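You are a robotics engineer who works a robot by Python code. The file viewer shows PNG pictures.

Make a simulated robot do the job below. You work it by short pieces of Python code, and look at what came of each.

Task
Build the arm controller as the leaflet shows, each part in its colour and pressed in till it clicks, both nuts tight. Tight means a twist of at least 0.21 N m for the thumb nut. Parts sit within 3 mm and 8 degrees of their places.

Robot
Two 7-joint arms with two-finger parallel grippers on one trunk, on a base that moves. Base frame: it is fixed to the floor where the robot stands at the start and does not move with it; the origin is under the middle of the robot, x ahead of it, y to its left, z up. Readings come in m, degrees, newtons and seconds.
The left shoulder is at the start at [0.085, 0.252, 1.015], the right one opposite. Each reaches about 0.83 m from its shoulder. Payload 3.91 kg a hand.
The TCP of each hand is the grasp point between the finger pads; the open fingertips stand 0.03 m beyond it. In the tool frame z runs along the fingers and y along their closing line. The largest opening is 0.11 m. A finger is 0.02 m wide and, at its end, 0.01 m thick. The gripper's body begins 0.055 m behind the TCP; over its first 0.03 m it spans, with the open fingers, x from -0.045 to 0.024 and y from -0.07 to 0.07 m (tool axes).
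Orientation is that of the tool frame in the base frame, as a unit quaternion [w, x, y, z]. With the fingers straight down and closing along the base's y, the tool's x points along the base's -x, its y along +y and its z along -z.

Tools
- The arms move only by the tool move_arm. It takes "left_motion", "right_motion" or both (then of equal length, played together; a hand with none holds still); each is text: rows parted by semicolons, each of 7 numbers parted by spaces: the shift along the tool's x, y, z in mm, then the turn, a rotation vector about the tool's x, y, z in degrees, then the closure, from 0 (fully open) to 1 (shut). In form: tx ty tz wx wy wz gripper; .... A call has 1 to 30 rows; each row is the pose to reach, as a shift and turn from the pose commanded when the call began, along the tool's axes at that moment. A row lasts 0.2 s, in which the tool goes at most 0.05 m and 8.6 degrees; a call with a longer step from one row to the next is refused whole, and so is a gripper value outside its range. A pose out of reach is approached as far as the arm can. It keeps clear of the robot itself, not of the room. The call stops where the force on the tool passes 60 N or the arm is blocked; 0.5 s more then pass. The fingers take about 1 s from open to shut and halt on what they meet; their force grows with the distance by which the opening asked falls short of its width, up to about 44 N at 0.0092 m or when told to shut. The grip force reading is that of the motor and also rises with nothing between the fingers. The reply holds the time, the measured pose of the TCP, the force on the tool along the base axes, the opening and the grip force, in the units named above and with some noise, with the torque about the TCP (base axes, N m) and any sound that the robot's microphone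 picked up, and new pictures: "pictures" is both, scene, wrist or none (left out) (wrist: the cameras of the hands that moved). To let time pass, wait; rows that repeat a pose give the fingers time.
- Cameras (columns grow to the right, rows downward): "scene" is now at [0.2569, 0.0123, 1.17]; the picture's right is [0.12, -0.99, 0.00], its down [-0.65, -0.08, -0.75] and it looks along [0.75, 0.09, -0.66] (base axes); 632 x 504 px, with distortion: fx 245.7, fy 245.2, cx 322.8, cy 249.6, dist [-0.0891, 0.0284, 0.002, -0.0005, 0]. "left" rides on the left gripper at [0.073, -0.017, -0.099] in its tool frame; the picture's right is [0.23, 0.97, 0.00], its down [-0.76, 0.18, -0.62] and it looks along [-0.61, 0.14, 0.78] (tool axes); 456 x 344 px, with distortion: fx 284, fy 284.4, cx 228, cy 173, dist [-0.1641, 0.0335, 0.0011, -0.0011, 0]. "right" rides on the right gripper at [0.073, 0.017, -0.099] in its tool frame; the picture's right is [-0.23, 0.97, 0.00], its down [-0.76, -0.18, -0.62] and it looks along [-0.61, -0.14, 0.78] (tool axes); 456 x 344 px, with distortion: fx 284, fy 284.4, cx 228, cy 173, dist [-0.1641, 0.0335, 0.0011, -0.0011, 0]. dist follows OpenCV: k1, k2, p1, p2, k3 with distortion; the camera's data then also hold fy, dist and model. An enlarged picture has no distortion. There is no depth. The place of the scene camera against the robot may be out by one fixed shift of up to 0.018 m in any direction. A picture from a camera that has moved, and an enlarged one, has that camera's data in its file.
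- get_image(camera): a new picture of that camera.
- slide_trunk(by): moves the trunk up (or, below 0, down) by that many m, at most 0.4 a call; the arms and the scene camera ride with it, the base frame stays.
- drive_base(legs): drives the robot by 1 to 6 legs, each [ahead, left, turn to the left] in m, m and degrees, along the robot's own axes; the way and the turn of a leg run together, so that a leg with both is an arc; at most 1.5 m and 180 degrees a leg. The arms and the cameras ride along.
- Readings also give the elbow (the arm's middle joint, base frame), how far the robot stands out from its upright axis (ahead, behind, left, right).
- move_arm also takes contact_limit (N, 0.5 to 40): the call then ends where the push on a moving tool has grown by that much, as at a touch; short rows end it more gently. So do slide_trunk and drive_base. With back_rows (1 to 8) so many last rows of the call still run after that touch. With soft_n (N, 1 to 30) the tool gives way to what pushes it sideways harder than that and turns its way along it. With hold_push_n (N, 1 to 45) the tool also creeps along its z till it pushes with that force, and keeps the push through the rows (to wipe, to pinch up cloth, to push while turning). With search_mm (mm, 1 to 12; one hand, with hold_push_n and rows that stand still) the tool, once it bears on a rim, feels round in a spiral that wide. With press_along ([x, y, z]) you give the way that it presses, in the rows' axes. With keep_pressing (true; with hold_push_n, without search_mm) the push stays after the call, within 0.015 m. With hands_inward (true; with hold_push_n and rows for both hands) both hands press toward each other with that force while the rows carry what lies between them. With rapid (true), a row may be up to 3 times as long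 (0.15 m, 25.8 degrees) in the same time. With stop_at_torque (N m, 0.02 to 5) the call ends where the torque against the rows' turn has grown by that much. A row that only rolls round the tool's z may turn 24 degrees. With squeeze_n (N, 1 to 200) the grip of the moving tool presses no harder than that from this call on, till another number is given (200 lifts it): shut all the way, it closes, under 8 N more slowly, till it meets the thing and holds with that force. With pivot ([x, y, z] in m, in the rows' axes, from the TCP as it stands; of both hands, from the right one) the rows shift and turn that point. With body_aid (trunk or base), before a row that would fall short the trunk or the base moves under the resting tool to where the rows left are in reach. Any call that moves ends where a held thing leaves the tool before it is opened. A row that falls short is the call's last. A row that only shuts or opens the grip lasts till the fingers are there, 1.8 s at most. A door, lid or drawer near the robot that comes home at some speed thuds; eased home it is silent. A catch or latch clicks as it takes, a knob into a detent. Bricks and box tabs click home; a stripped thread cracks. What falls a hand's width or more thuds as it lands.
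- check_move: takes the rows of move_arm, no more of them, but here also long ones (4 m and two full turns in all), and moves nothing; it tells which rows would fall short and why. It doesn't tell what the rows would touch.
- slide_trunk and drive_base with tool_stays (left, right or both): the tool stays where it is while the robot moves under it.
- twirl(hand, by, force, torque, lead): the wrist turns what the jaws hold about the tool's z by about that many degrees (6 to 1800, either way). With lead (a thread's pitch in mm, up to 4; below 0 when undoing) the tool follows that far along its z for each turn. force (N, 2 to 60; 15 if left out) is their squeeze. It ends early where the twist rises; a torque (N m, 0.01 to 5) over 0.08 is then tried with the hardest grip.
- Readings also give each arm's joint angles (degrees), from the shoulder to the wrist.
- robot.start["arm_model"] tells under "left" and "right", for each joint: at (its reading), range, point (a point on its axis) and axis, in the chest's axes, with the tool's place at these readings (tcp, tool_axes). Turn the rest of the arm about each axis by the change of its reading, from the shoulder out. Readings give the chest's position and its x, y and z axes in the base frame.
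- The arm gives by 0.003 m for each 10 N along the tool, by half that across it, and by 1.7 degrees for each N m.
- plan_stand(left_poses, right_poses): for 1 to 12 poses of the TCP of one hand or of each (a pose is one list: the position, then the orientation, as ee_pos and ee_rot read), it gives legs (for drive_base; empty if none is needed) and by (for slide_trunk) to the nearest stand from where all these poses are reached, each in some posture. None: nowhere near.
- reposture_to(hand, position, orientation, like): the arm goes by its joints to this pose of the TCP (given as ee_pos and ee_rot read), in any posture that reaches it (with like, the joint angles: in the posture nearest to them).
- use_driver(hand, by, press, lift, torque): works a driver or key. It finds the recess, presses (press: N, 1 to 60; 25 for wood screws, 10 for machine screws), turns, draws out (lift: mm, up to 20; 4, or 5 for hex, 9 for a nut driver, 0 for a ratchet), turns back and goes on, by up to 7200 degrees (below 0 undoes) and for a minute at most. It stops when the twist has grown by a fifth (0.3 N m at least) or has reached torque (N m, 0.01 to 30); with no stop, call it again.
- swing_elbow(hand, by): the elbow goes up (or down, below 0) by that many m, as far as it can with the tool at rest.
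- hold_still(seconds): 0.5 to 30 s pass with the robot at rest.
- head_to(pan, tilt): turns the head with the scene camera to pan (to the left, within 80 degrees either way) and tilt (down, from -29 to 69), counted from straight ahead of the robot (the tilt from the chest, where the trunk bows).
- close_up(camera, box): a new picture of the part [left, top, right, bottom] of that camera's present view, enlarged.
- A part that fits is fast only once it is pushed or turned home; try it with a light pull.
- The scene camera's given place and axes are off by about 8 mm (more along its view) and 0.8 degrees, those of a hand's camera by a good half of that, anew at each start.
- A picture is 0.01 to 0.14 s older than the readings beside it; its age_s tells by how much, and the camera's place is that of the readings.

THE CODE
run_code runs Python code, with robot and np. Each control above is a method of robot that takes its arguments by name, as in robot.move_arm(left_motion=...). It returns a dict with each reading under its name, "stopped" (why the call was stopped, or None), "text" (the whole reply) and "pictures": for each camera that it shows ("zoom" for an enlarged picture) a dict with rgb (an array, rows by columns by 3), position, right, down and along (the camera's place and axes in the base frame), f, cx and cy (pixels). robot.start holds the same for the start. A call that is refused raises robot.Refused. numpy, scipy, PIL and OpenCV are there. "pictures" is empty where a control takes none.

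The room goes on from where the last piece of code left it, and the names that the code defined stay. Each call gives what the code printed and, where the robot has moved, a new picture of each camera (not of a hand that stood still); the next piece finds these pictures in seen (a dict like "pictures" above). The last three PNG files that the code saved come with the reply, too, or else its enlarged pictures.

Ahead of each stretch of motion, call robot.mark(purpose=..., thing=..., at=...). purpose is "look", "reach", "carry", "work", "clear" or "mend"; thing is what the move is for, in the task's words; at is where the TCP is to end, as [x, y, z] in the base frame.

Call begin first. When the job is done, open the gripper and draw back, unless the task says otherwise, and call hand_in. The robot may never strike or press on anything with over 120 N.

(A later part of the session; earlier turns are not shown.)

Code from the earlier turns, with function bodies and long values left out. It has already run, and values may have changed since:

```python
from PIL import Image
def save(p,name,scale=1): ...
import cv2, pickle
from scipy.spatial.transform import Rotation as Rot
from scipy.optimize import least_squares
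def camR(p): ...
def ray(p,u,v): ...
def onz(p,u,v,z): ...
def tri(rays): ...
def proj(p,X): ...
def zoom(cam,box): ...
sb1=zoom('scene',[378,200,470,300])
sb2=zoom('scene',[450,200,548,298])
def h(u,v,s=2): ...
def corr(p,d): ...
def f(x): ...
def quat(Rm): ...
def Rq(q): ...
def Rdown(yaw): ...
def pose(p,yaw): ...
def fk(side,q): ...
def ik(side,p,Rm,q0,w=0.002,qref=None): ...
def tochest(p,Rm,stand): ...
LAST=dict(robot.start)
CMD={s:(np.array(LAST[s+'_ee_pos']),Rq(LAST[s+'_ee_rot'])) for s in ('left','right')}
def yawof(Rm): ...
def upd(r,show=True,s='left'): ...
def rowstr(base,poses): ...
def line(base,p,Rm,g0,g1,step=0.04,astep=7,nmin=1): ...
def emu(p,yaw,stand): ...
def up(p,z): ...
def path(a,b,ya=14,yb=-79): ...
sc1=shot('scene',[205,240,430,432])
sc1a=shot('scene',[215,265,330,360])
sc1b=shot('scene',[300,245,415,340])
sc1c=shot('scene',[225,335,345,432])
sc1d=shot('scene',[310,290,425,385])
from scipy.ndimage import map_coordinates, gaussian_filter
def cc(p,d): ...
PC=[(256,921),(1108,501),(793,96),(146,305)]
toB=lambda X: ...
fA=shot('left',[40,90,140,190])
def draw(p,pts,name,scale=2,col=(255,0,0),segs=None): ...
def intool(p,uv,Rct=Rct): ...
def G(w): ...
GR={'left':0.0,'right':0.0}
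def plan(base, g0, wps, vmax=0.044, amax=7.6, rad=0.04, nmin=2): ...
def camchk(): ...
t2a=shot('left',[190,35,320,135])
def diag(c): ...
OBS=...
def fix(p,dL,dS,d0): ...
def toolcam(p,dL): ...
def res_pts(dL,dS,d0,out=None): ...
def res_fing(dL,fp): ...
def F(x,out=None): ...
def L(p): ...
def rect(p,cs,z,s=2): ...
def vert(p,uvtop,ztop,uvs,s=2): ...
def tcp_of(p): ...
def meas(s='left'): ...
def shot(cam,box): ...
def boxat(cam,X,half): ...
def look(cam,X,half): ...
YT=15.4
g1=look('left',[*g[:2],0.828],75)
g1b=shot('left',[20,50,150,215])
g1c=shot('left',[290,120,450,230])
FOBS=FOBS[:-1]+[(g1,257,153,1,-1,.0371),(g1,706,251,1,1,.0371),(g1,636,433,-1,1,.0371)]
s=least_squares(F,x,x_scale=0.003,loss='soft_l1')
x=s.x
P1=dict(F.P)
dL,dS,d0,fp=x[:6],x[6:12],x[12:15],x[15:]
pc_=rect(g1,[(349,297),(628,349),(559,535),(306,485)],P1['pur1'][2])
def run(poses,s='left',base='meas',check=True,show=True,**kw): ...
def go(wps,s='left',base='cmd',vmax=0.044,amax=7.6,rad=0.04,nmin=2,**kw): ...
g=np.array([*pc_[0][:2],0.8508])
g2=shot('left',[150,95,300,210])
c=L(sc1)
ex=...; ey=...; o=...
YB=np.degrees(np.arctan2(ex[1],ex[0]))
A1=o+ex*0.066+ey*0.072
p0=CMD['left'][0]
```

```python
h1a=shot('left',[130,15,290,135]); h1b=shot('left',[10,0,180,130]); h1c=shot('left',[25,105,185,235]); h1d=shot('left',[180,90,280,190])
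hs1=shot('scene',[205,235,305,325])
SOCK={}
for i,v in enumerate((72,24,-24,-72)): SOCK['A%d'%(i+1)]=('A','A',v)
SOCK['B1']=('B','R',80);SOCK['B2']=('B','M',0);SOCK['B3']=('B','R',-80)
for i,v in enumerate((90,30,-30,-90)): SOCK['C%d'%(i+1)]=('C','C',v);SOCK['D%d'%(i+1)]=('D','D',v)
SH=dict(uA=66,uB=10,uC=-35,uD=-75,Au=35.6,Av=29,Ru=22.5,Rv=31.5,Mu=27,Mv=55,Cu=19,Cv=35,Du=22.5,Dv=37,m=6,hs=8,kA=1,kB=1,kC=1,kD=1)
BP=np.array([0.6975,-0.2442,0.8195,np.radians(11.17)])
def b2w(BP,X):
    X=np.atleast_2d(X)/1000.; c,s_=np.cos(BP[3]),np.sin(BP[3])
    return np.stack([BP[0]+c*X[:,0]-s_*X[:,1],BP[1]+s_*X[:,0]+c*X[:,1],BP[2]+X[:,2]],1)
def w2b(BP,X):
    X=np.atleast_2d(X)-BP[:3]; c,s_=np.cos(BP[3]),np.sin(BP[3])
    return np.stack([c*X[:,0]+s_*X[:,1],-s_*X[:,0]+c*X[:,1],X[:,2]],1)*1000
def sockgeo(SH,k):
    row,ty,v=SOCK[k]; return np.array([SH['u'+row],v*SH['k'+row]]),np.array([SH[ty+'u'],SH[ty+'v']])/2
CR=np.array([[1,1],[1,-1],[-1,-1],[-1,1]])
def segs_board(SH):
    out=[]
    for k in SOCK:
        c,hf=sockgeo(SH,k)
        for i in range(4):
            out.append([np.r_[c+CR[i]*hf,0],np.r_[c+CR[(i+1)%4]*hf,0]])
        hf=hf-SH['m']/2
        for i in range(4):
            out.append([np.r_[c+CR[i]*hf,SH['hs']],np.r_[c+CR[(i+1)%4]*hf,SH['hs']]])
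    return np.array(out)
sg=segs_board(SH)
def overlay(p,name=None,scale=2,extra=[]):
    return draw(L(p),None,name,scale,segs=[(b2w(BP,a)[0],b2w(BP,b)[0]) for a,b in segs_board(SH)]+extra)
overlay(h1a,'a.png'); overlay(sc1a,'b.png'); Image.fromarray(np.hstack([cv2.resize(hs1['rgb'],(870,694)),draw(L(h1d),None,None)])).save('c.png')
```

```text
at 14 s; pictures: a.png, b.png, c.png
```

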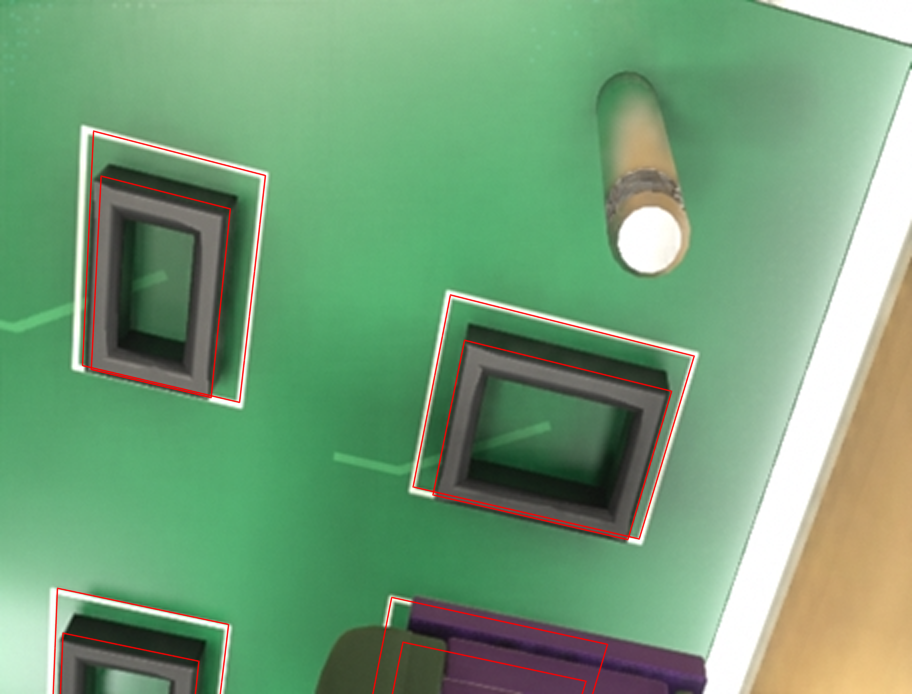

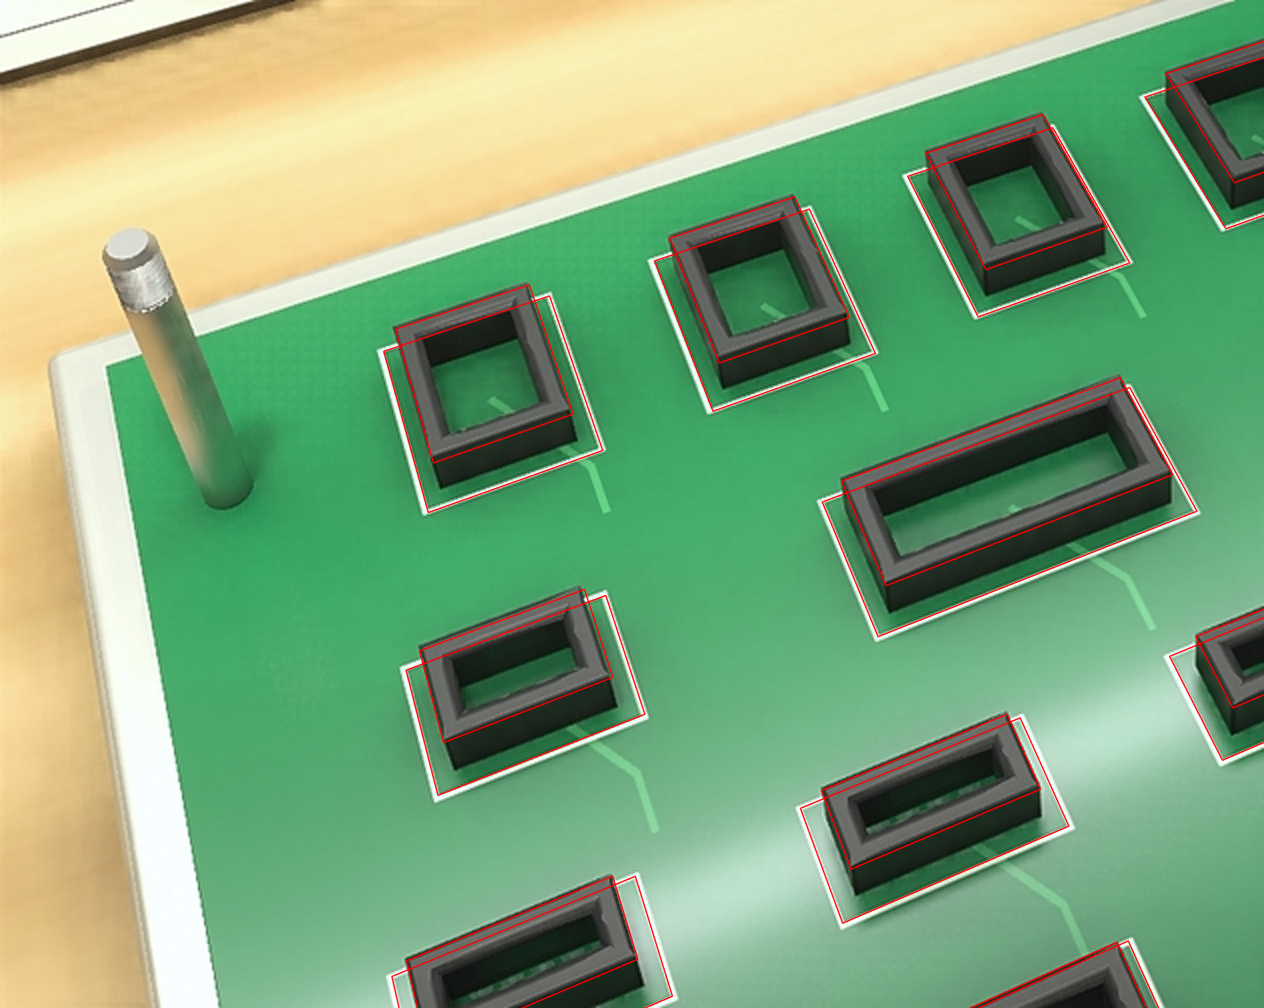

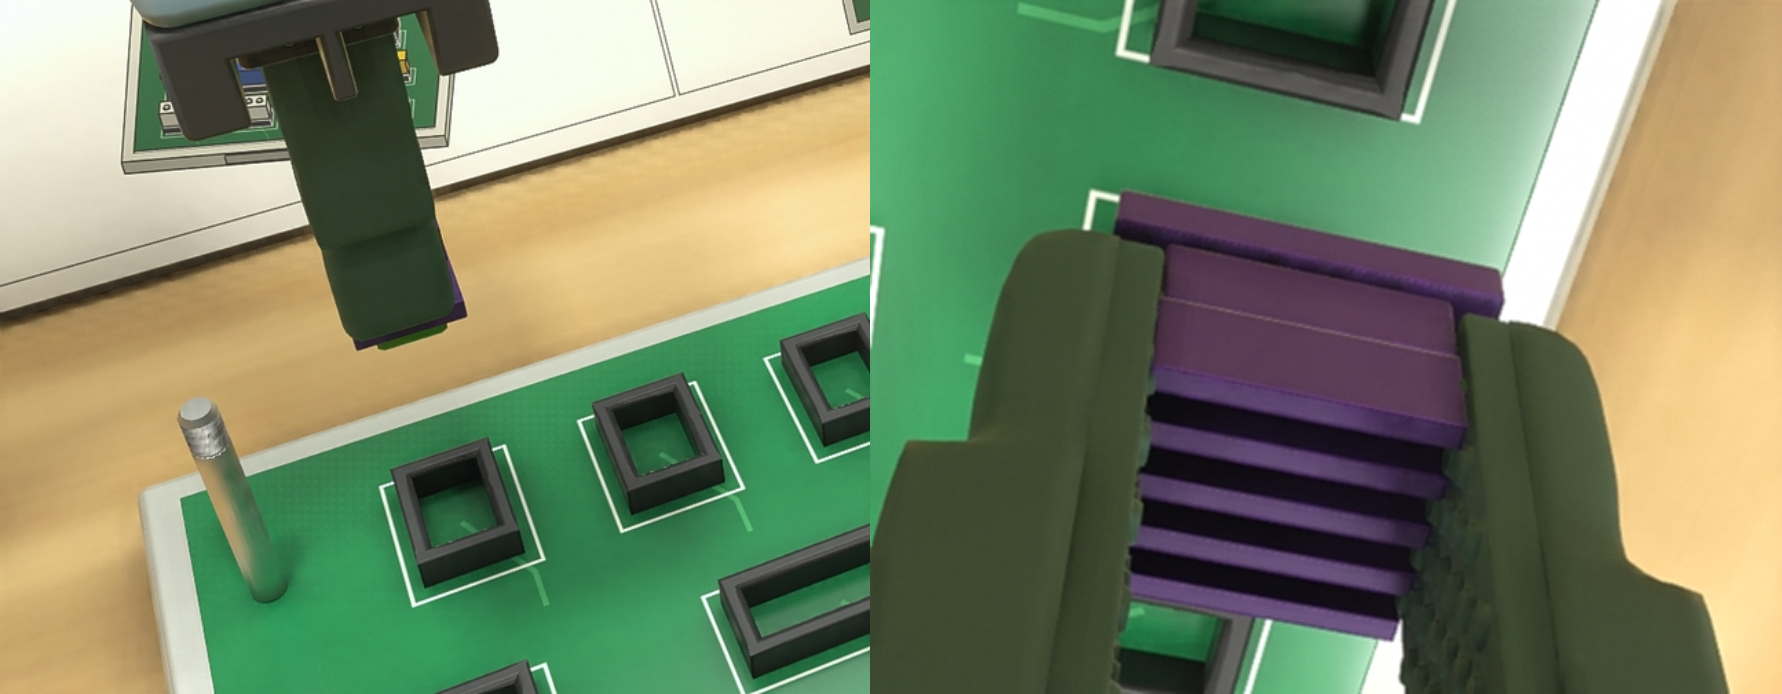

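```python
def outline_pts(SH,n=6):
    X=[];Tn=[]
    for k in SOCK:
        c,hf=sockgeo(SH,k)
        for i in range(4):
            a=c+CR[i]*hf;b=c+CR[(i+1)%4]*hf
            for t in np.linspace(.15,.85,n): X.append(np.r_[a+(b-a)*t,0]);Tn.append(np.r_[(b-a)/np.linalg.norm(b-a),0])
    return np.array(X),np.array(Tn)
def ridge(p,BP,SH,rng=1.5,cam=None):
    c=cam or L(p); X,Tn=outline_pts(SH); Nn=np.cross(Tn,[0,0,1]); img=p['rgb'].astype(float); H,W=img.shape[:2]
    ts=np.arange(-rng-1.3,rng+1.3001,0.05); out=[]
    for i in range(len(X)):
        uv0=proj(c,b2w(BP,X[i]))[0]
        if not(8<uv0[0]<W-8 and 8<uv0[1]<H-8): continue
        prof=0
        for a in (-.8,0,.8):
            uv=proj(c,b2w(BP,X[i]+Tn[i]*a+ts[:,None]*Nn[i]))
            prof=prof+np.stack([map_coordinates(img[...,ch],[uv[:,1],uv[:,0]],order=1,mode='nearest') for ch in range(3)],1)/3
        R_=np.convolve(prof[:,0],np.ones(9)/9,'same'); m=24
        resp=R_[m+4:-m-4]-np.maximum(R_[4:-2*m-4],R_[2*m+4:-4]); j=np.argmax(resp)
        if resp[j]<28 or j==0 or j==len(resp)-1: continue
        j+=m+4; l,r_=prof[j-m],prof[j+m]
        if not(l[1]>l[0]+12 and r_[1]>r_[0]+12 and l[1]>l[2]+5 and r_[1]>r_[2]+5 and min(l[1],r_[1])>55): continue
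        seg=prof[j-m:j+m+1,0]; bgd=np.linspace(seg[0],seg[-1],len(seg)); wv=np.clip(seg-bgd-0.4*(seg-bgd).max(),0,None)
        t=(wv*ts[j-m:j+m+1]).sum()/wv.sum()
        uv=proj(c,b2w(BP,[X[i]+t*Nn[i],X[i]+t*Nn[i]+Tn[i]])); d=uv[1]-uv[0]; d/=np.linalg.norm(d)
        out.append((i,*uv[0],-d[1],d[0],np.linalg.norm(b2w(BP,X[i])[0]-c['position'])/c['f']*1000))
    return np.array(out).reshape(-1,6)
def rres(c,BP,X,ob):
    uv=proj(c,b2w(BP,X[ob[:,0].astype(int)])); return ((uv-ob[:,1:3])*ob[:,3:5]).sum(1)*ob[:,5]
SK=['uA','uB','uC','uD','Au','Av','Ru','Rv','Mu','Mv','Cu','Cv','Du','Dv','kA','kB','kC','kD']
BV=[sc1a,sc1b,sc1c,sc1d,hs1,h1a,h1b,h1c,sb1,sb2]
def joint():
    global x,BP,SH,dL,dS,d0,fp,P1
    RO=[ridge(p,BP,SH,2.0) for p in BV]
    def FF(y):
        xx=y[:18];bp=y[18:22];sh=dict(SH);sh.update(zip(SK,y[22:])); X,_=outline_pts(sh)
        rs=[rres(fix(p,xx[:6],xx[6:12],xx[12:15]),bp,X,ob) for p,ob in zip(BV,RO)]; FF.rs=rs
        return np.r_[F(xx),np.concatenate([r_/0.25*min(1,(12/max(len(r_),1))**.5)*(0.5 if p.get('stand',1)==0 else 1) for r_,p in zip(rs,BV)]),(sh['uA']+sh['uD']+9)/.01]
    y0=np.r_[x,BP,[SH[k] for k in SK]]
    s=least_squares(FF,y0,x_scale=np.r_[np.ones(22)*.003,np.ones(14),np.ones(4)*.01],loss='soft_l1'); y=s.x; FF(y)
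    x=y[:18];BP=y[18:22];SH.update(zip(SK,y[22:])); dL,dS,d0,fp=x[:6],x[6:12],x[12:15],x[15:]; P1=dict(F.P)
    print(round(s.cost,1),'dL',dL,'dS',dS,'d0',d0,'fp',fp,'\nBP',BP,np.degrees(BP[3]),{k:round(float(v),3) for k,v in SH.items()})
    print([(len(r_),round(float(np.median(np.abs(r_))),2)) for r_ in FF.rs]); print('cam in tool',toolcam(fA,dL)['position'])
joint();joint()
```

```text
30.0 dL [ 0.0012 -0.0072 -0.0009 -0.002   0.0061 -0.0074] dS [ 0.0032 -0.0055  0.0022 -0.0035  0.0108  0.0029] d0 [-0.0004 -0.0001 -0.0005] fp [0.0098 0.0008 0.0292] 
BP [ 0.6974 -0.2444  0.8205  0.1968] 11.276854977989164 {'uA': 66.093, 'uB': 9.877, 'uC': -35.164, 'uD': -75.093, 'Au': 35.691, 'Av': 29.47, 'Ru': 23.407, 'Rv': 31.665, 'Mu': 27.368, 'Mv': 55.231, 'Cu': 19.429, 'Cv': 35.462, 'Du': 22.496, 'Dv': 37.385, 'm': 6.0, 'hs': 8.0, 'kA': 1.001, 'kB': 1.003, 'kC': 1.001, 'kD': 1.002}
[(122, 0.04), (86, 0.03), (82, 0.04), (95, 0.03), (55, 0.06), (47, 0.03), (83, 0.04), (96, 0.08), (160, 0.08), (134, 0.08)]
cam in tool [ 0.0793 -0.0172 -0.0952]
30.0 dL [ 0.0012 -0.0072 -0.0009 -0.002   0.0061 -0.0074] dS [ 0.0032 -0.0055  0.0022 -0.0035  0.0108  0.0029] d0 [-0.0004 -0.0001 -0.0005] fp [0.0098 0.0008 0.0292] 
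BP [ 0.6974 -0.2444  0.8206  0.1968] 11.277647983853631 {'uA': 66.089, 'uB': 9.877, 'uC': -35.16, 'uD': -75.089, 'Au': 35.689, 'Av': 29.468, 'Ru': 23.404, 'Rv': 31.656, 'Mu': 27.356, 'Mv': 55.227, 'Cu': 19.436, 'Cv': 35.46, 'Du': 22.5, 'Dv': 37.377, 'm': 6.0, 'hs': 8.0, 'kA': 1.001, 'kB': 1.003, 'kC': 1.001, 'kD': 1.002}
[(123, 0.04), (88, 0.03), (83, 0.04), (99, 0.04), (56, 0.05), (47, 0.03), (80, 0.04), (95, 0.07), (173, 0.08), (138, 0.07)]
cam in tool [ 0.0793 -0.0172 -0.0952]
at 14 s; pictures: none, as the robot has not moved
```

```python
def tc(p): return toolcam(p,dL)
def ontz(p,u,v,z,s=2): return onz(tc(p),*h(u,v,s),z)*1000
print('fin top',[ontz(h1d,u-870,v,0.0147) for u,v in [(1154,366),(1466,426),(1397,638)]])
print('plate bottom',[ontz(h1d,u-870,v,0.0367) for u,v in [(1123,191),(1502,270)]])
print('g2 plate bottom',[ontz(g2,u,v,0.0367) for u,v in [(311,138),(640,204)]])
def sockw(k,z=0):
    c,_=sockgeo(SH,k); return b2w(BP,np.r_[c,z])[0]
YB=np.degrees(BP[3]); RB=Rdown(YB-90)
t=up(sockw('A1'),0.8765)
r=go([(t,RB,1)],vmax=0.025); print(t)
def pair(X,name='a.png',hl=60,hs=32,ov=True):
    a=look('left',X,hl); b=look('scene',X,hs)
    ia=overlay(a) if ov else draw(L(a),None,None); ib=overlay(b) if ov else draw(L(b),None,None)
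    Image.fromarray(np.hstack([ia,cv2.resize(ib,(870,694),interpolation=cv2.INTER_AREA)])).save(name); return a,b
a,b=pair(up(t,0.835),ov=False)
```

```text
fin top [array([  9.0394, -11.0441,  14.7   ]), array([ 9.3255, 10.5874, 14.7   ]), array([-10.1586,  11.002 ,  14.7   ])]
plate bottom [array([  9.6656, -14.9624,  36.7   ]), array([ 9.9346, 14.727 , 36.7   ])]
g2 plate bottom [array([  9.6357, -14.9577,  36.7   ]), array([10.1546, 14.722 , 36.7   ])]
t 15.6 stop None p [ 0.746  -0.1592  0.8742] yaw -78.66 z-ax [0.0002 0.0042] F [-1.2, 0.6, 2.7] w 0.021 gf 43.9 q [126.2, 36.2, -83.3, 105.4, 93.1, -97.2, 10.3]
[ 0.7482 -0.1608  0.8765]
at 16 s; pictures: scene, left, a.png
```

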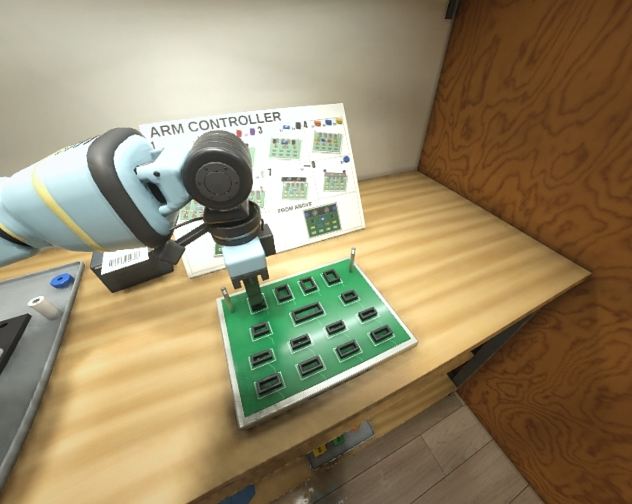

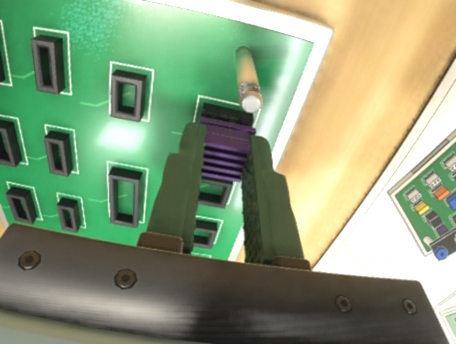

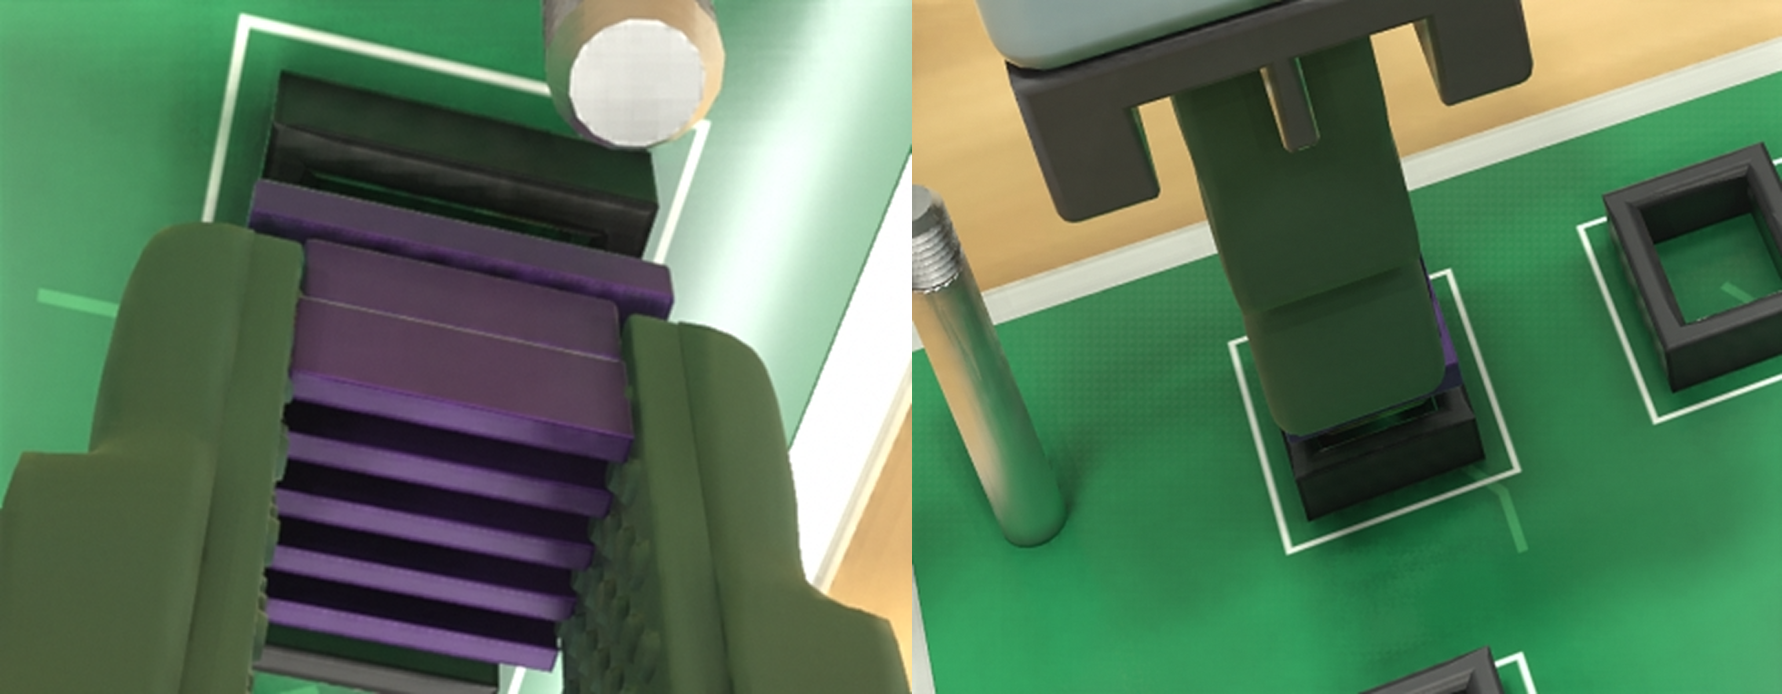

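```python
def hs_model(d):
    a_,b_,z1,z2,z3,z4,pa,pb=d
    return {'fL':(a_,-b_,0),'fR':(a_,b_,0),'bR':(-a_,b_,0),'bL':(-a_,-b_,0),'rL':(a_,-b_,z1),'rR':(a_,b_,z1),'kL':(a_,-b_,z2),'kR':(a_,b_,z2),
     'ptL':(pa,-pb,z3),'ptR':(pa,pb,z3),'pbL':(pa,-pb,z4),'pbR':(pa,pb,z4),'ptbL':(-pa,-pb,z3)}
o1={'fL':(349,297),'fR':(628,349),'bR':(559,535),'bL':(306,485),'rL':(358,229),'rR':(620,286),'kL':(367,184),'kR':(613,236),'ptL':(319,160),'ptR':(661,233),'pbL':(326,137),'pbR':(656,208),'ptbL':(278,365)}
o2={'fL':(291,374),'fR':(633,436),'bR':(554,670),'rL':(298,297),'rR':(626,361),'kL':(308,239),'kR':(617,303),'ptR':(672,296),'pbL':(258,180),'pbR':(670,265)}
o0={'fL':(220,224),'fR':(391,263),'bR':(352,412),'bL':(191,377),'ptL':(199,160),'ptR':(415,212),'ptbL':(166,329),'kL':(226,186)}
def fh(y):
    d=np.r_[y[:4],y[3],y[4:7]]; M=hs_model(d); res=[]
    for p,ob,wt in ((g1,o1,1),(t2a,o0,.5)):
        for k,uv in ob.items(): res+=list(wt*(proj(L(p),y[7:10]/1000+Rdown(y[10])@np.array(M[k])/1000)[0]-h(*uv)))
    for k,uv in o2.items(): res+=list(proj(tc(a),(y[11:14]+Rot.from_rotvec(np.radians(y[14:17])).as_matrix()@np.array(M[k]))/1000)[0]-h(*uv))
    return np.array(res)
s=least_squares(fh,np.r_[9.7,11,10,18,22,11.5,15,569.8,289.6,836.5,15.5,0,0,14,0,0,0]); print(s.x,np.round(s.fun,1))
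def relfit(ps,rng=2.5,free_z=False):
    bp=BP.copy()
    for it in range(2):
        RO=[ridge(p,bp,SH,rng if it==0 else 1.0) for p in ps]; X,_=outline_pts(SH)
        def ff(d): 
            return np.r_[np.concatenate([rres(L(p),BP+d*[.001,.001,.001,np.pi/180],X,ob) for p,ob in zip(ps,RO)])/.1,d[2]/(1 if free_z else .05)]
        s_=least_squares(ff,np.zeros(4),loss='soft_l1'); bp=BP+s_.x*[.001,.001,.001,np.pi/180]
    print('board shift mm/deg',np.round(s_.x,2),'n',[len(o_) for o_ in RO],'med',round(float(np.median(np.abs(s_.fun)))*.1,3)); return bp
v1=shot('left',[10,20,270,235]); bpl=relfit([v1],free_z=True)
v2=shot('scene',[240,260,420,410]); bps=relfit([v2],free_z=True)
print(meas(),LAST['left_ee_pos'],LAST['left_moment'],LAST['chest position'])
```

```text
[  9.5766  10.7582   9.1693  16.9227  21.1956  10.7777  14.5207 568.6706 289.0759 838.0361  15.2999   0.3181  -0.2827  13.3245   0.1111  -0.587   -0.648 ] [ 1.1 -1.3 -0.5  1.   0.4 -0.6 -0.1  0.6  0.   0.9 -0.4 -0.  -1.9 -1.   0.1 -0.   1.  -0.2 -0.5  0.1 -0.6 -1.1 -0.1 -0.3 -0.5  1.6  1.   0.2  0.6  0.2  0.8
 -0.9  0.7 -1.   0.4  1.8  0.5  1.6  1.  -0.2  0.3 -0.6 -0.1 -0.7  0.   1.3  0.7 -0.1  0.8 -0.3 -1.2 -0.2 -0.9 -0.4 -0.3 -1.1  1.2  0.3  0.1  0.7 -0.4  0.4]
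board shift mm/deg [-1.96  0.17 -0.54  0.04] n [127] med 0.047
board shift mm/deg [ 0.   -0.08 -0.04 -0.02] n [234] med 0.034
(array([ 0.746 , -0.1592,  0.8742]), array([[-0.1966,  0.9805,  0.0002],
       [ 0.9805,  0.1966,  0.0042],
       [ 0.0041,  0.0011, -1.    ]])) [0.7449, -0.1593, 0.8747] [0.03, 0.04, -0.02] [0.2842, -0.1544, 1.0267]
at 16 s; pictures: 116_zoom.png, 117_zoom.png
```

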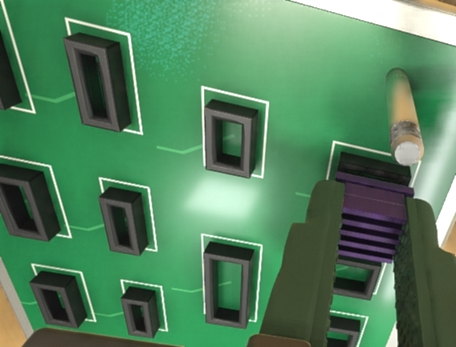

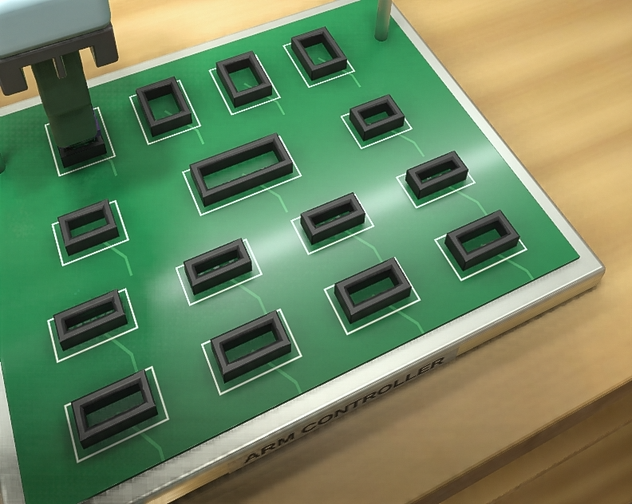

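```python
def sockw(k,z=0,bp=None):
    c,_=sockgeo(SH,k); return b2w(BP if bp is None else bp,np.r_[c,z])[0]
tp,tR=meas(); off=np.array([0.0,-0.0003,0.041])
sw=sockw('A1',8,bpl); tgt=sw-RB@off; zs=sw[2]+0.0345
print(tgt[:2]-tp[:2],zs)
robot.mark(purpose='work',thing='press the purple heat sink into its socket',at=list(up(tgt,zs)))
zz=[tp[2]-0.0005]+list(np.arange(tp[2]-0.003,zs-0.0055,-0.0025))
r=run([(up(tgt,z),RB,1) for z in zz],contact_limit=22); print(zz[-1]); print(r['text'])
a,b=pair(up(t,0.835),ov=False)
```

```text
[ 0.0004 -0.0013] 0.8625112016415324
t 17.2 stop None p [ 0.7463 -0.1594  0.8674] yaw -78.70 z-ax [0.0029 0.0038] F [-5.3, 7.0, 15.8] w 0.021 gf 44.0 q [125.3, 36.2, -83.5, 105.5, 92.1, -96.6, 10.2]
    ['heard: snap']
0.8587201090168977
clock: 17.2
left_ee_pos: [0.7446, -0.16, 0.866]
left_ee_rot: [-0.001, 0.635, 0.772, 0.002]
left_wrist_force: [-5.3, 7.0, 15.8]
left_moment: [0.2, 0.15, 0.02]
left_width: 0.021
left_gripper_force: 44.0
left_joint angles: [125.3, 36.2, -83.5, 105.5, 92.1, -96.6, 10.2]
left_elbow: [0.7096, 0.1418, 1.0175]
right_ee_pos: [0.4654, -0.6015, 1.0011]
right_ee_rot: [0.002, 0.17, 0.985, 0.0]
right_wrist_force: [0.4, 0.2, 0.9]
right_moment: [0.01, 0.01, -0.01]
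right_width: 0.1098
right_gripper_force: 0.1
right_joint angles: [142.8, 73.7, -76.6, 120.9, -68.6, 113.1, -127.8]
right_elbow: [0.2197, -0.7299, 1.0575]
left joints allow a turn about the tool's z of: [180.0, -160.0]
trunk travel left (down, up): [-0.276, 0.238]
robot x, y, heading: [0.218, -0.1321, -19.6]
stands out: [0.565, 0.32, 0.49, 0.634]
chest position: [0.2824, -0.154, 1.0281]
chest axes: [[0.7736, -0.275, -0.5709], [0.3349, 0.9423, -0.0001], [0.538, -0.1911, 0.821]]
head pan, tilt: [6.7, 41.0]
heard: snap
at 17 s; pictures: scene, left, a.png
```

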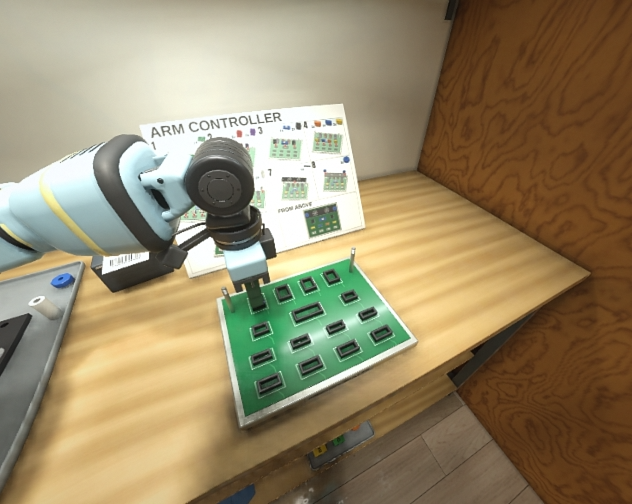

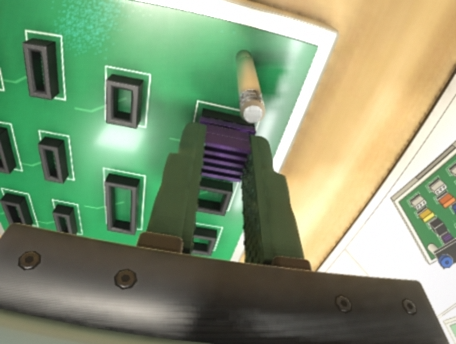

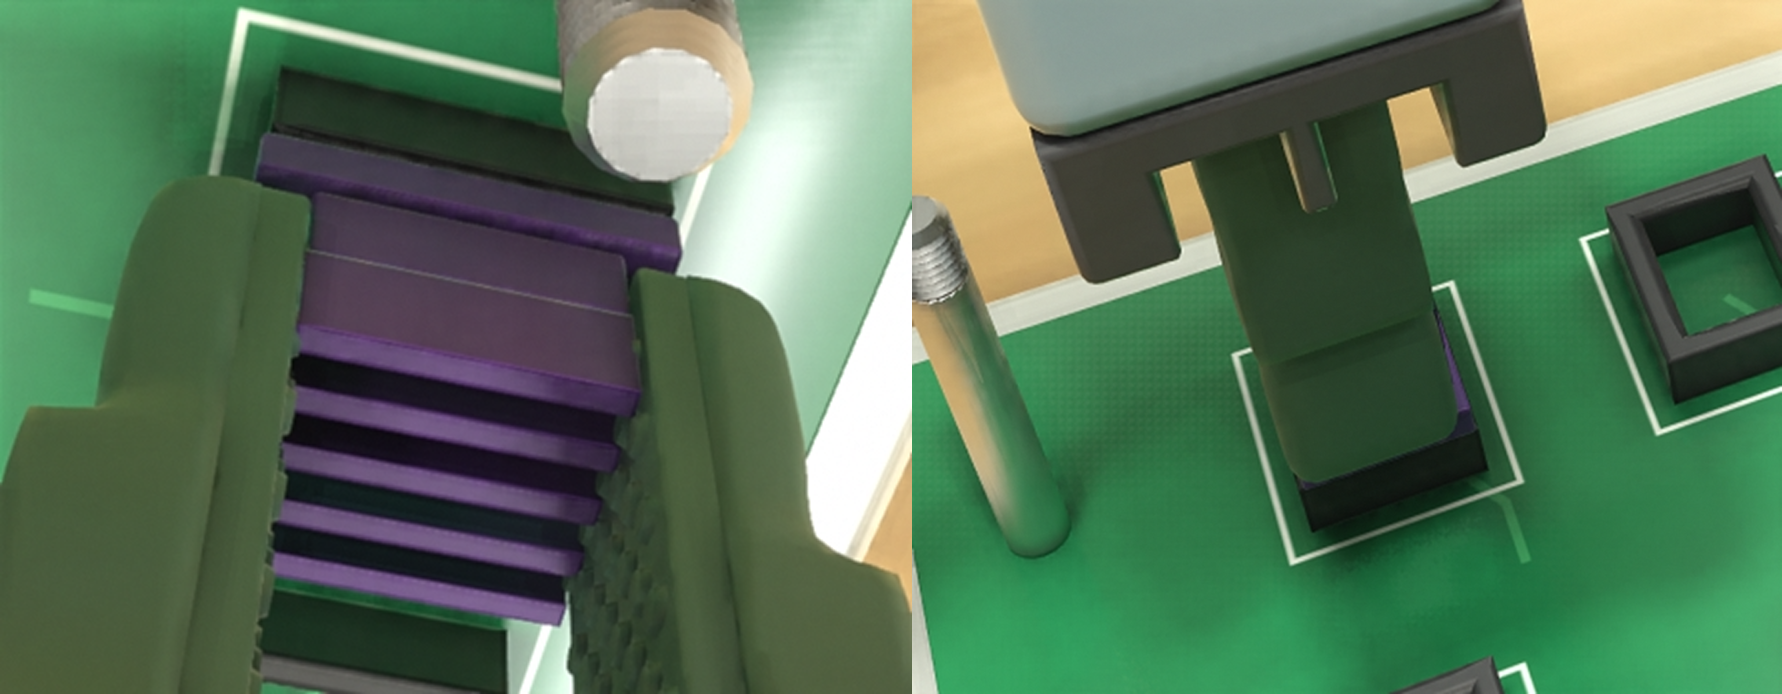

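```python
v1=shot('left',[10,20,270,235]); bpl=relfit([v1],free_z=True)
v2=shot('scene',[240,260,420,410]); bps=relfit([v2],free_z=True)
tp,tR=meas(); print('socket top in tool',tR.T@(sockw('A1',8,bpl)-tp)*1000)
c=L(a)
for nm,uv in [('sock bottom L',(281,69)),('sock top L',(272,126)),('plate bottom L',(263,133)),('plate bottom R',(679,217)),('plate top R',(683,250))]:
    o_,d_=ray(c,*h(*uv)); ob=w2b(bpl,o_)[0]; db=w2b(bpl,o_+d_)[0]-ob
    print(nm,[np.round(ob+db*(vv-ob[1])/db[1],1) for vv in (83.0,83.7)])
c=L(b)
for nm,uv in [('sock bottom L',(1311,530)),('sock bottom R',(1487,468)),('plate bottom R',(1478,428)),('plate top R',(1473,406)),('plate bottom L',(1300,491))]:
    o_,d_=ray(c,*h((uv[0]-912)*1264/870,uv[1]*1264/870)); ob=w2b(bps,o_)[0]; db=w2b(bps,o_+d_)[0]-ob
    print(nm,[np.round(ob+db*(uu-ob[0])/db[0],1) for uu in (51.2,)])
save(look('scene',up(t,0.83),18),'a.png',1.5)
```

```text
board shift mm/deg [-1.75  0.04 -0.13 -0.02] n [117] med 0.045
board shift mm/deg [ 0.06 -0.09 -0.02 -0.02] n [236] med 0.035
socket top in tool [-1.5188 -0.2381 39.0078]
sock bottom L [array([51.8, 83. , -0.5]), array([51.7, 83.7,  1. ])]
sock top L [array([51.7, 83. ,  8.5]), array([51.7, 83.7,  9.9])]
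plate bottom L [array([51.2, 83. ,  9.8]), array([51.2, 83.7, 11.1])]
plate bottom R [array([81.3, 83. ,  8.9]), array([80.9, 83.7, 10.3])]
plate top R [array([81.2, 83. , 13.6]), array([80.8, 83.7, 14.9])]
sock bottom L [array([51.2, 83.5,  0.8])]
sock bottom R [array([51.2, 60.7,  0.8])]
plate bottom R [array([51.2, 60.6,  9.3])]
plate top R [array([51.2, 60.5, 13.9])]
plate bottom L [array([51.2, 83.4,  9.1])]
at 17 s; pictures: a.png
```

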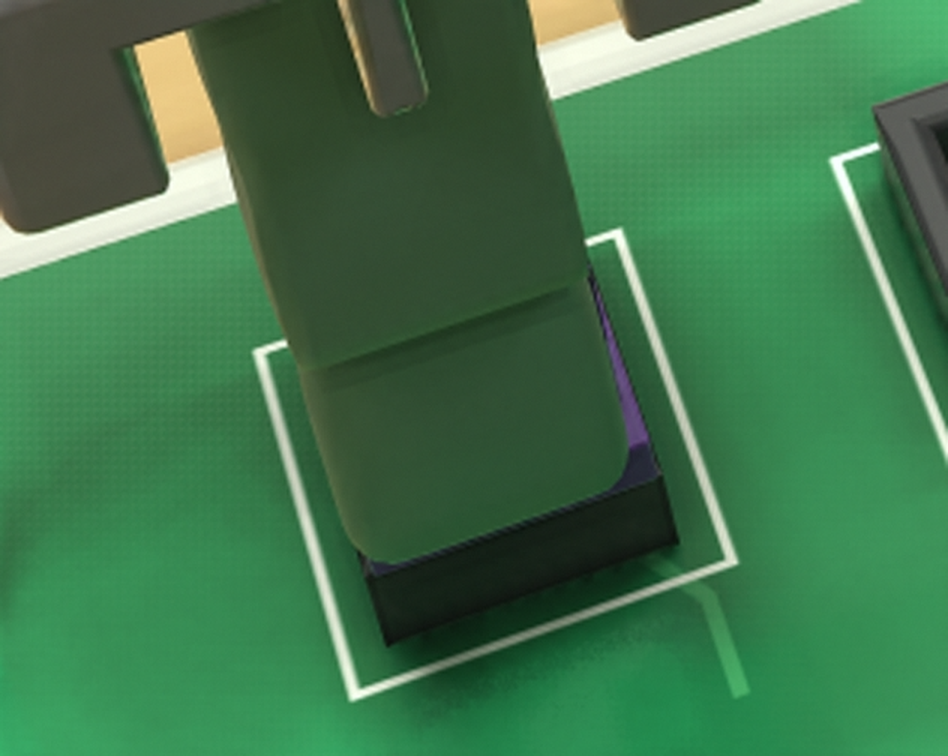

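```python
print(CMD['left'][0])
q=np.array([0.7480,-0.1608,0.8705])
robot.mark(purpose='work',thing='light pull on the purple heat sink',at=list(q))
r=run([(up(q,0.866),RB,1),(q,RB,1),(q,RB,1),(q,RB,1)],base='cmd')
v1=shot('left',[10,20,270,235]); bpl=relfit([v1],free_z=True)
tp,tR=meas(); print('socket top in tool',tR.T@(sockw('A1',8,bpl)-tp)*1000)
v2=shot('scene',[240,260,420,410]); bps=relfit([v2],free_z=True)
save(look('scene',up(t,0.83),18),'a.png',1)
```

```text
[ 0.7486 -0.1622  0.861 ]
t 18.1 stop None p [ 0.7463 -0.1588  0.8678] yaw -78.80 z-ax [-0.0002  0.0034] F [-1.7, 1.2, -1.8] w 0.021 gf 44.1 q [125.3, 36.3, -83.4, 105.7, 92.2, -96.8, 10.3]
board shift mm/deg [-1.85  0.69  0.4  -0.07] n [116] med 0.029
socket top in tool [-1.5012 -0.2083 38.8078]
board shift mm/deg [-0.   -0.02 -0.03 -0.02] n [233] med 0.035
at 18 s; pictures: scene, a.png
```

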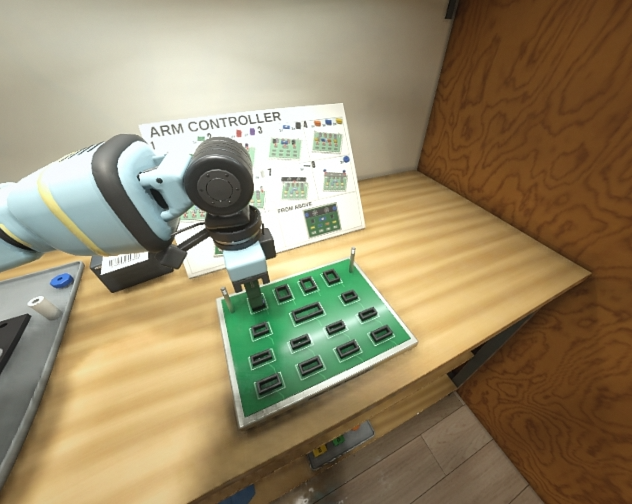

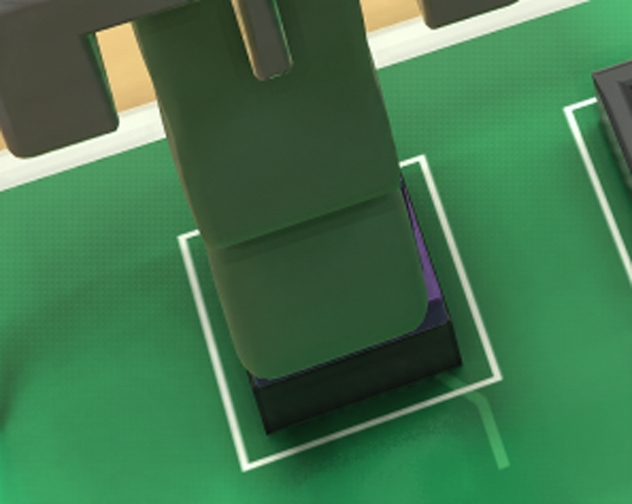

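```python
from scipy.optimize import minimize
# part models in tool-like axes (x along the finger width, y closing line, z down), origin at the middle of the body's underside, mm
def bx(hx,hy,z0,z1,cx=0,cy=0): return np.array([[cx-hx,cy-hy,z0],[cx+hx,cy+hy,z1]],float)
MOD={'sink':[bx(11,15,-4,0),bx(10,11,-22,-4)],'term':[bx(15,7,-18,0)],'fuse':[bx(14,4.5,-18,0),bx(15.5,6,-20,-18)],'relay':[bx(12.5,12.5,-26,0)],'chip':[bx(28,15,-14,0),bx(8,8,-16,-14)]}
def box_edges(B,step=1.5,m=1.0):
    X=[];Tn=[];E=[]
    for ax in range(3):
        o1,o2=[i for i in range(3) if i!=ax]; ln=B[1,ax]-B[0,ax]
        if ln<2.5: continue
        for i in (0,1):
            for j in (0,1):
                for t in np.linspace(B[0,ax]+m,B[1,ax]-m,max(2,int(ln/step))):
                    p=np.zeros(3);p[ax]=t;p[o1]=B[i,o1];p[o2]=B[j,o2];X.append(p);Tn.append(np.eye(3)[ax])
    return np.array(X),np.array(Tn)
def hidden(o,X,B,eps=0.15):
    d=X-o; d=np.where(np.abs(d)<1e-9,1e-9,d); t0=(B[0]+eps-o)/d; t1=(B[1]-eps-o)/d
    tn=np.minimum(t0,t1).max(1); tf=np.maximum(t0,t1).min(1); return (tn<tf)&(tn<1)&(tf>0)
def fingers(w):
    hw=w*500+0.3
    return [np.array([[-10.6,hw,-70],[10.6,hw+12,30]]),np.array([[-10.6,-hw-12,-70],[10.6,-hw,30]]),np.array([[-11.5,hw,-70],[11.5,hw+18,8]]),np.array([[-11.5,-hw-18,-70],[11.5,-hw,8]])]
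def gradmaps(p,sig):
    im=np.sqrt(p['rgb'].astype(float)+4)*16
    return [np.stack([gaussian_filter(im[...,c],sig,order=o_) for c in range(3)]) for o_ in ((0,1),(1,0))]
def track(views,boxes,p0,R0_,free,rng,prior=None,occl=[],verbose=True):
    # views: list of (picture, camera, tool pose in that camera's frame, opening); free: indices of [x,y,z,rx,ry,rz] in part axes
    EX,ET=map(np.concatenate,zip(*[box_edges(B) for B in boxes])); V=[]
    for p,c,(tp,tR),w in views:
        o=R0_.T@(c['position']-p0)*1000; vis=np.ones(len(EX),bool)
        for B in boxes+occl: vis&=~hidden(o,EX,B)
        Xt=((p0+EX@R0_.T/1000)-tp)@tR*1000; ot=tR.T@(c['position']-tp)*1000
        for B in fingers(w): vis&=~hidden(ot,Xt,B,-0.3)
        uv=proj(c,p0+EX@R0_.T/1000); H,W=p['rgb'].shape[:2]; vis&=(uv[:,0]>5)&(uv[:,0]<W-5)&(uv[:,1]>5)&(uv[:,1]<H-5)
        d=proj(c,p0+(EX+ET)@R0_.T/1000)-uv; d/=np.linalg.norm(d,axis=1)[:,None]
        pxmm=c['f']/np.linalg.norm(o)
        V.append((c,EX[vis],np.c_[-d[vis,1],d[vis,0]],[gradmaps(p,max(0.9,s_*pxmm)) for s_ in (0.45,0.16)]))
    def pose_(v):
        d=np.zeros(6);d[free]=v; return p0+R0_@d[:3]/1000,R0_@Rot.from_rotvec(np.radians(d[3:])).as_matrix()
    def score(v,lv):
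        pp,RR=pose_(v); tot=0;n=0
        for c,X,N,GM in V:
            uv=proj(c,pp+X@RR.T/1000); gx,gy=GM[lv]; co=[uv[:,1],uv[:,0]]
            g2=sum((map_coordinates(gx[k],co,order=1,mode='nearest')*N[:,0]+map_coordinates(gy[k],co,order=1,mode='nearest')*N[:,1])**2 for k in range(3))
            tot+=(g2**.25).sum();n+=len(X)
        return tot/n-(0 if prior is None else 0.02*((np.array(v)/np.array(prior))**2).sum())
    import itertools
    grid=list(itertools.product(*[np.arange(-r_,r_+1e-6,0.6) if r_>0 else [0.] for r_ in rng]))
    sc_=np.array([score(v,0) for v in grid]); best=None
    for i in np.argsort(-sc_)[:3]:
        v=np.array(grid[i])
        for lv,st_ in ((0,.5),(1,.25)):
            v=minimize(lambda v_:-score(v_,lv),v,method='Nelder-Mead',options=dict(initial_simplex=np.vstack([v,v+np.eye(len(v))*st_]),xatol=.02,fatol=1e-4)).x
        if best is None or score(v,1)>best[0]: best=(score(v,1),v)
    pp,RR=pose_(best[1]); track.V=V; track.score=best[0]
    if verbose: print('track',np.round(best[1],2),'score %.2f'%best[0],[len(v_[1]) for v_ in V])
    return pp,RR
def dots(p,c,X,scale=1.5):
    im=cv2.resize(p['rgb'],None,fx=scale,fy=scale,interpolation=cv2.INTER_CUBIC).copy()
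    for u,v in proj(c,X): cv2.circle(im,(int(((u+.5)*scale-.5)*16),int(((v+.5)*scale-.5)*16)),18,(0,255,255),-1,cv2.LINE_AA,4)
    return im
def tview(p): return (p,tc(p),(np.zeros(3),np.eye(3)),p['w'])
def tshow(views,pp,RR,scale=1.5): return [dots(v[0],V[0],pp+V[1]@RR.T/1000,scale) for v,V in zip(views,track.V)]
def hcat(ims,name,H=520): Image.fromarray(np.hstack([cv2.resize(i,(int(i.shape[1]*H/i.shape[0]),H),interpolation=cv2.INTER_AREA) for i in ims])).save(name)
import time
ims=[]
for p_ in (g1,h1d,a):
    t0=time.time(); vs=[tview(p_)]; pp,RR=track(vs,MOD['sink'],np.array([0,0,.036]),np.eye(3),[0,1,2,5],[3,2.4,2.4,0]); print(pp*1000,time.time()-t0); ims+=tshow(vs,pp,RR)
hcat(ims,'a.png')
```

```text
track [-1.35  0.68 -0.69  0.54] score 3.54 [201]
[-1.3531  0.6827 35.3141] 0.8874647617340088
track [-1.84  0.02  2.06 -0.74] score 3.62 [88]
[-1.8371  0.0212 38.0598] 0.7606065273284912
track [-1.39 -0.23  1.55 -0.29] score 3.61 [88]
[-1.3897 -0.2319 37.551 ] 0.703646183013916
at 18 s; pictures: none, as the robot has not moved
```

```python
OFF={'tray':np.array([0.0002,0.0014,0.0005]),'board':np.array([-0.0003,-0.0013,0.0022])}
ZU=0.8145   # underside of the parts in the tray
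HS=8.6
RT=Rdown(YT)
KIND={'sink':dict(zg=.0365,open=.036,w=.022,H=22),'term':dict(zg=.033,open=.028,w=.014,H=18),'fuse':dict(zg=.033,open=.026,w=.012,H=20),'relay':dict(zg=.036,open=.039,w=.025,H=26),'chip':dict(zg=.032,open=.044,w=.030,H=14)}
ZT=0.945
def transit(a,b,ya,yb,g0,g1,za=0.028,zb=0.035,zt=ZT):
    a=np.array(a);b=np.array(b); m=(a+b)/2; m[0]=max(m[0],0.69); m[1]=0.06 if (a[1]-.06)*(b[1]-.06)<0 else m[1]; m[2]=zt+0.01
    da=m-a;da[2]=0;da/=np.linalg.norm(da); db=m-b;db[2]=0;db/=np.linalg.norm(db)
    return [(a+[0,0,za],Rdown(ya),g0),(up(a+da*0.012,zt),Rdown(ya+(yb-ya)*.04),g0),(m,Rdown((ya+yb)/2),(g0+g1)/2),(up(b+db*0.012,zt),Rdown(yb-(yb-ya)*.04),g1),(b+[0,0,zb],Rdown(yb),g1),(b,Rdown(yb),g1)]
def reach(name,kind,thing,relw,yaw=None,g=None,opn=None,zt=ZT,za=0.028):
    K=KIND[kind]; yaw=YT if yaw is None else yaw
    if g is None: g=up(P1[name],ZU+K['zg'])+OFF['tray']
    cp,cR=CMD['left']
    robot.mark(purpose='clear',thing='let go of the part',at=[float(v) for v in cp])
    run([(cp,cR,G(relw))],base='cmd',check=False,show=False); 
    print('released',LAST['left_width'],LAST['left_wrist_force'],[l for l in LAST['text'].split('\n') if 'heard' in l])
    robot.mark(purpose='reach',thing=thing,at=[float(v) for v in g])
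    return go(transit(cp,g,yawof(cR),yaw,G(relw),G(opn or K['open']),zt=zt,za=za),rad=0.035)
def see_part(kind,name=None,z0=None,rng=(3,3,2.4),free=[0,1,2,5],show=True,x0=0):
    K=KIND[kind]; p=shot('left',[145,75,305,205] if kind!='chip' else [125,50,325,230]); vs=[tview(p)]
    pp,RR=track(vs,MOD[kind],np.array([x0,0,z0 or K['zg']]),np.eye(3),free,list(rng)+[0]*(len(free)-3))
    print('part in tool',np.round(pp*1000,2),np.round(np.degrees(Rot.from_matrix(RR).as_rotvec()),2))
    if name:
        cp,cR=CMD['left']; print('tray offset seen',np.round((cp+cR@pp-up(P1[name],ZU))*1000,2))
    see_part.im=tshow(vs,pp,RR,2)[0]; see_part.p=p
    if show: hcat([see_part.im],'a.png')
    return pp,RR
CMD['left']=(CMD['left'][0],RB)
r=reach('red1','sink','first red heat sink in the tray',0.032)
pp,RR=see_part('sink','red1')
```

```text
released 0.0318 [-0.3, 0.5, 1.0] []
t 23.1 stop None p [0.6099 0.4232 0.8542] yaw 15.05 z-ax [-0.0024  0.0062] F [-0.6, -0.1, -0.3] w 0.0354 gf 0.0 q [110.7, 130.1, -81.0, 110.8, 97.5, -85.1, 15.8]
track [-2.94  0.83  3.61 -0.1 ] score 4.02 [201]
part in tool [-2.94  0.83 40.11] [ 0.   0.  -0.1]
tray offset seen [ 2.81  2.98 -3.11]
at 23 s; pictures: scene, left, a.png
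```

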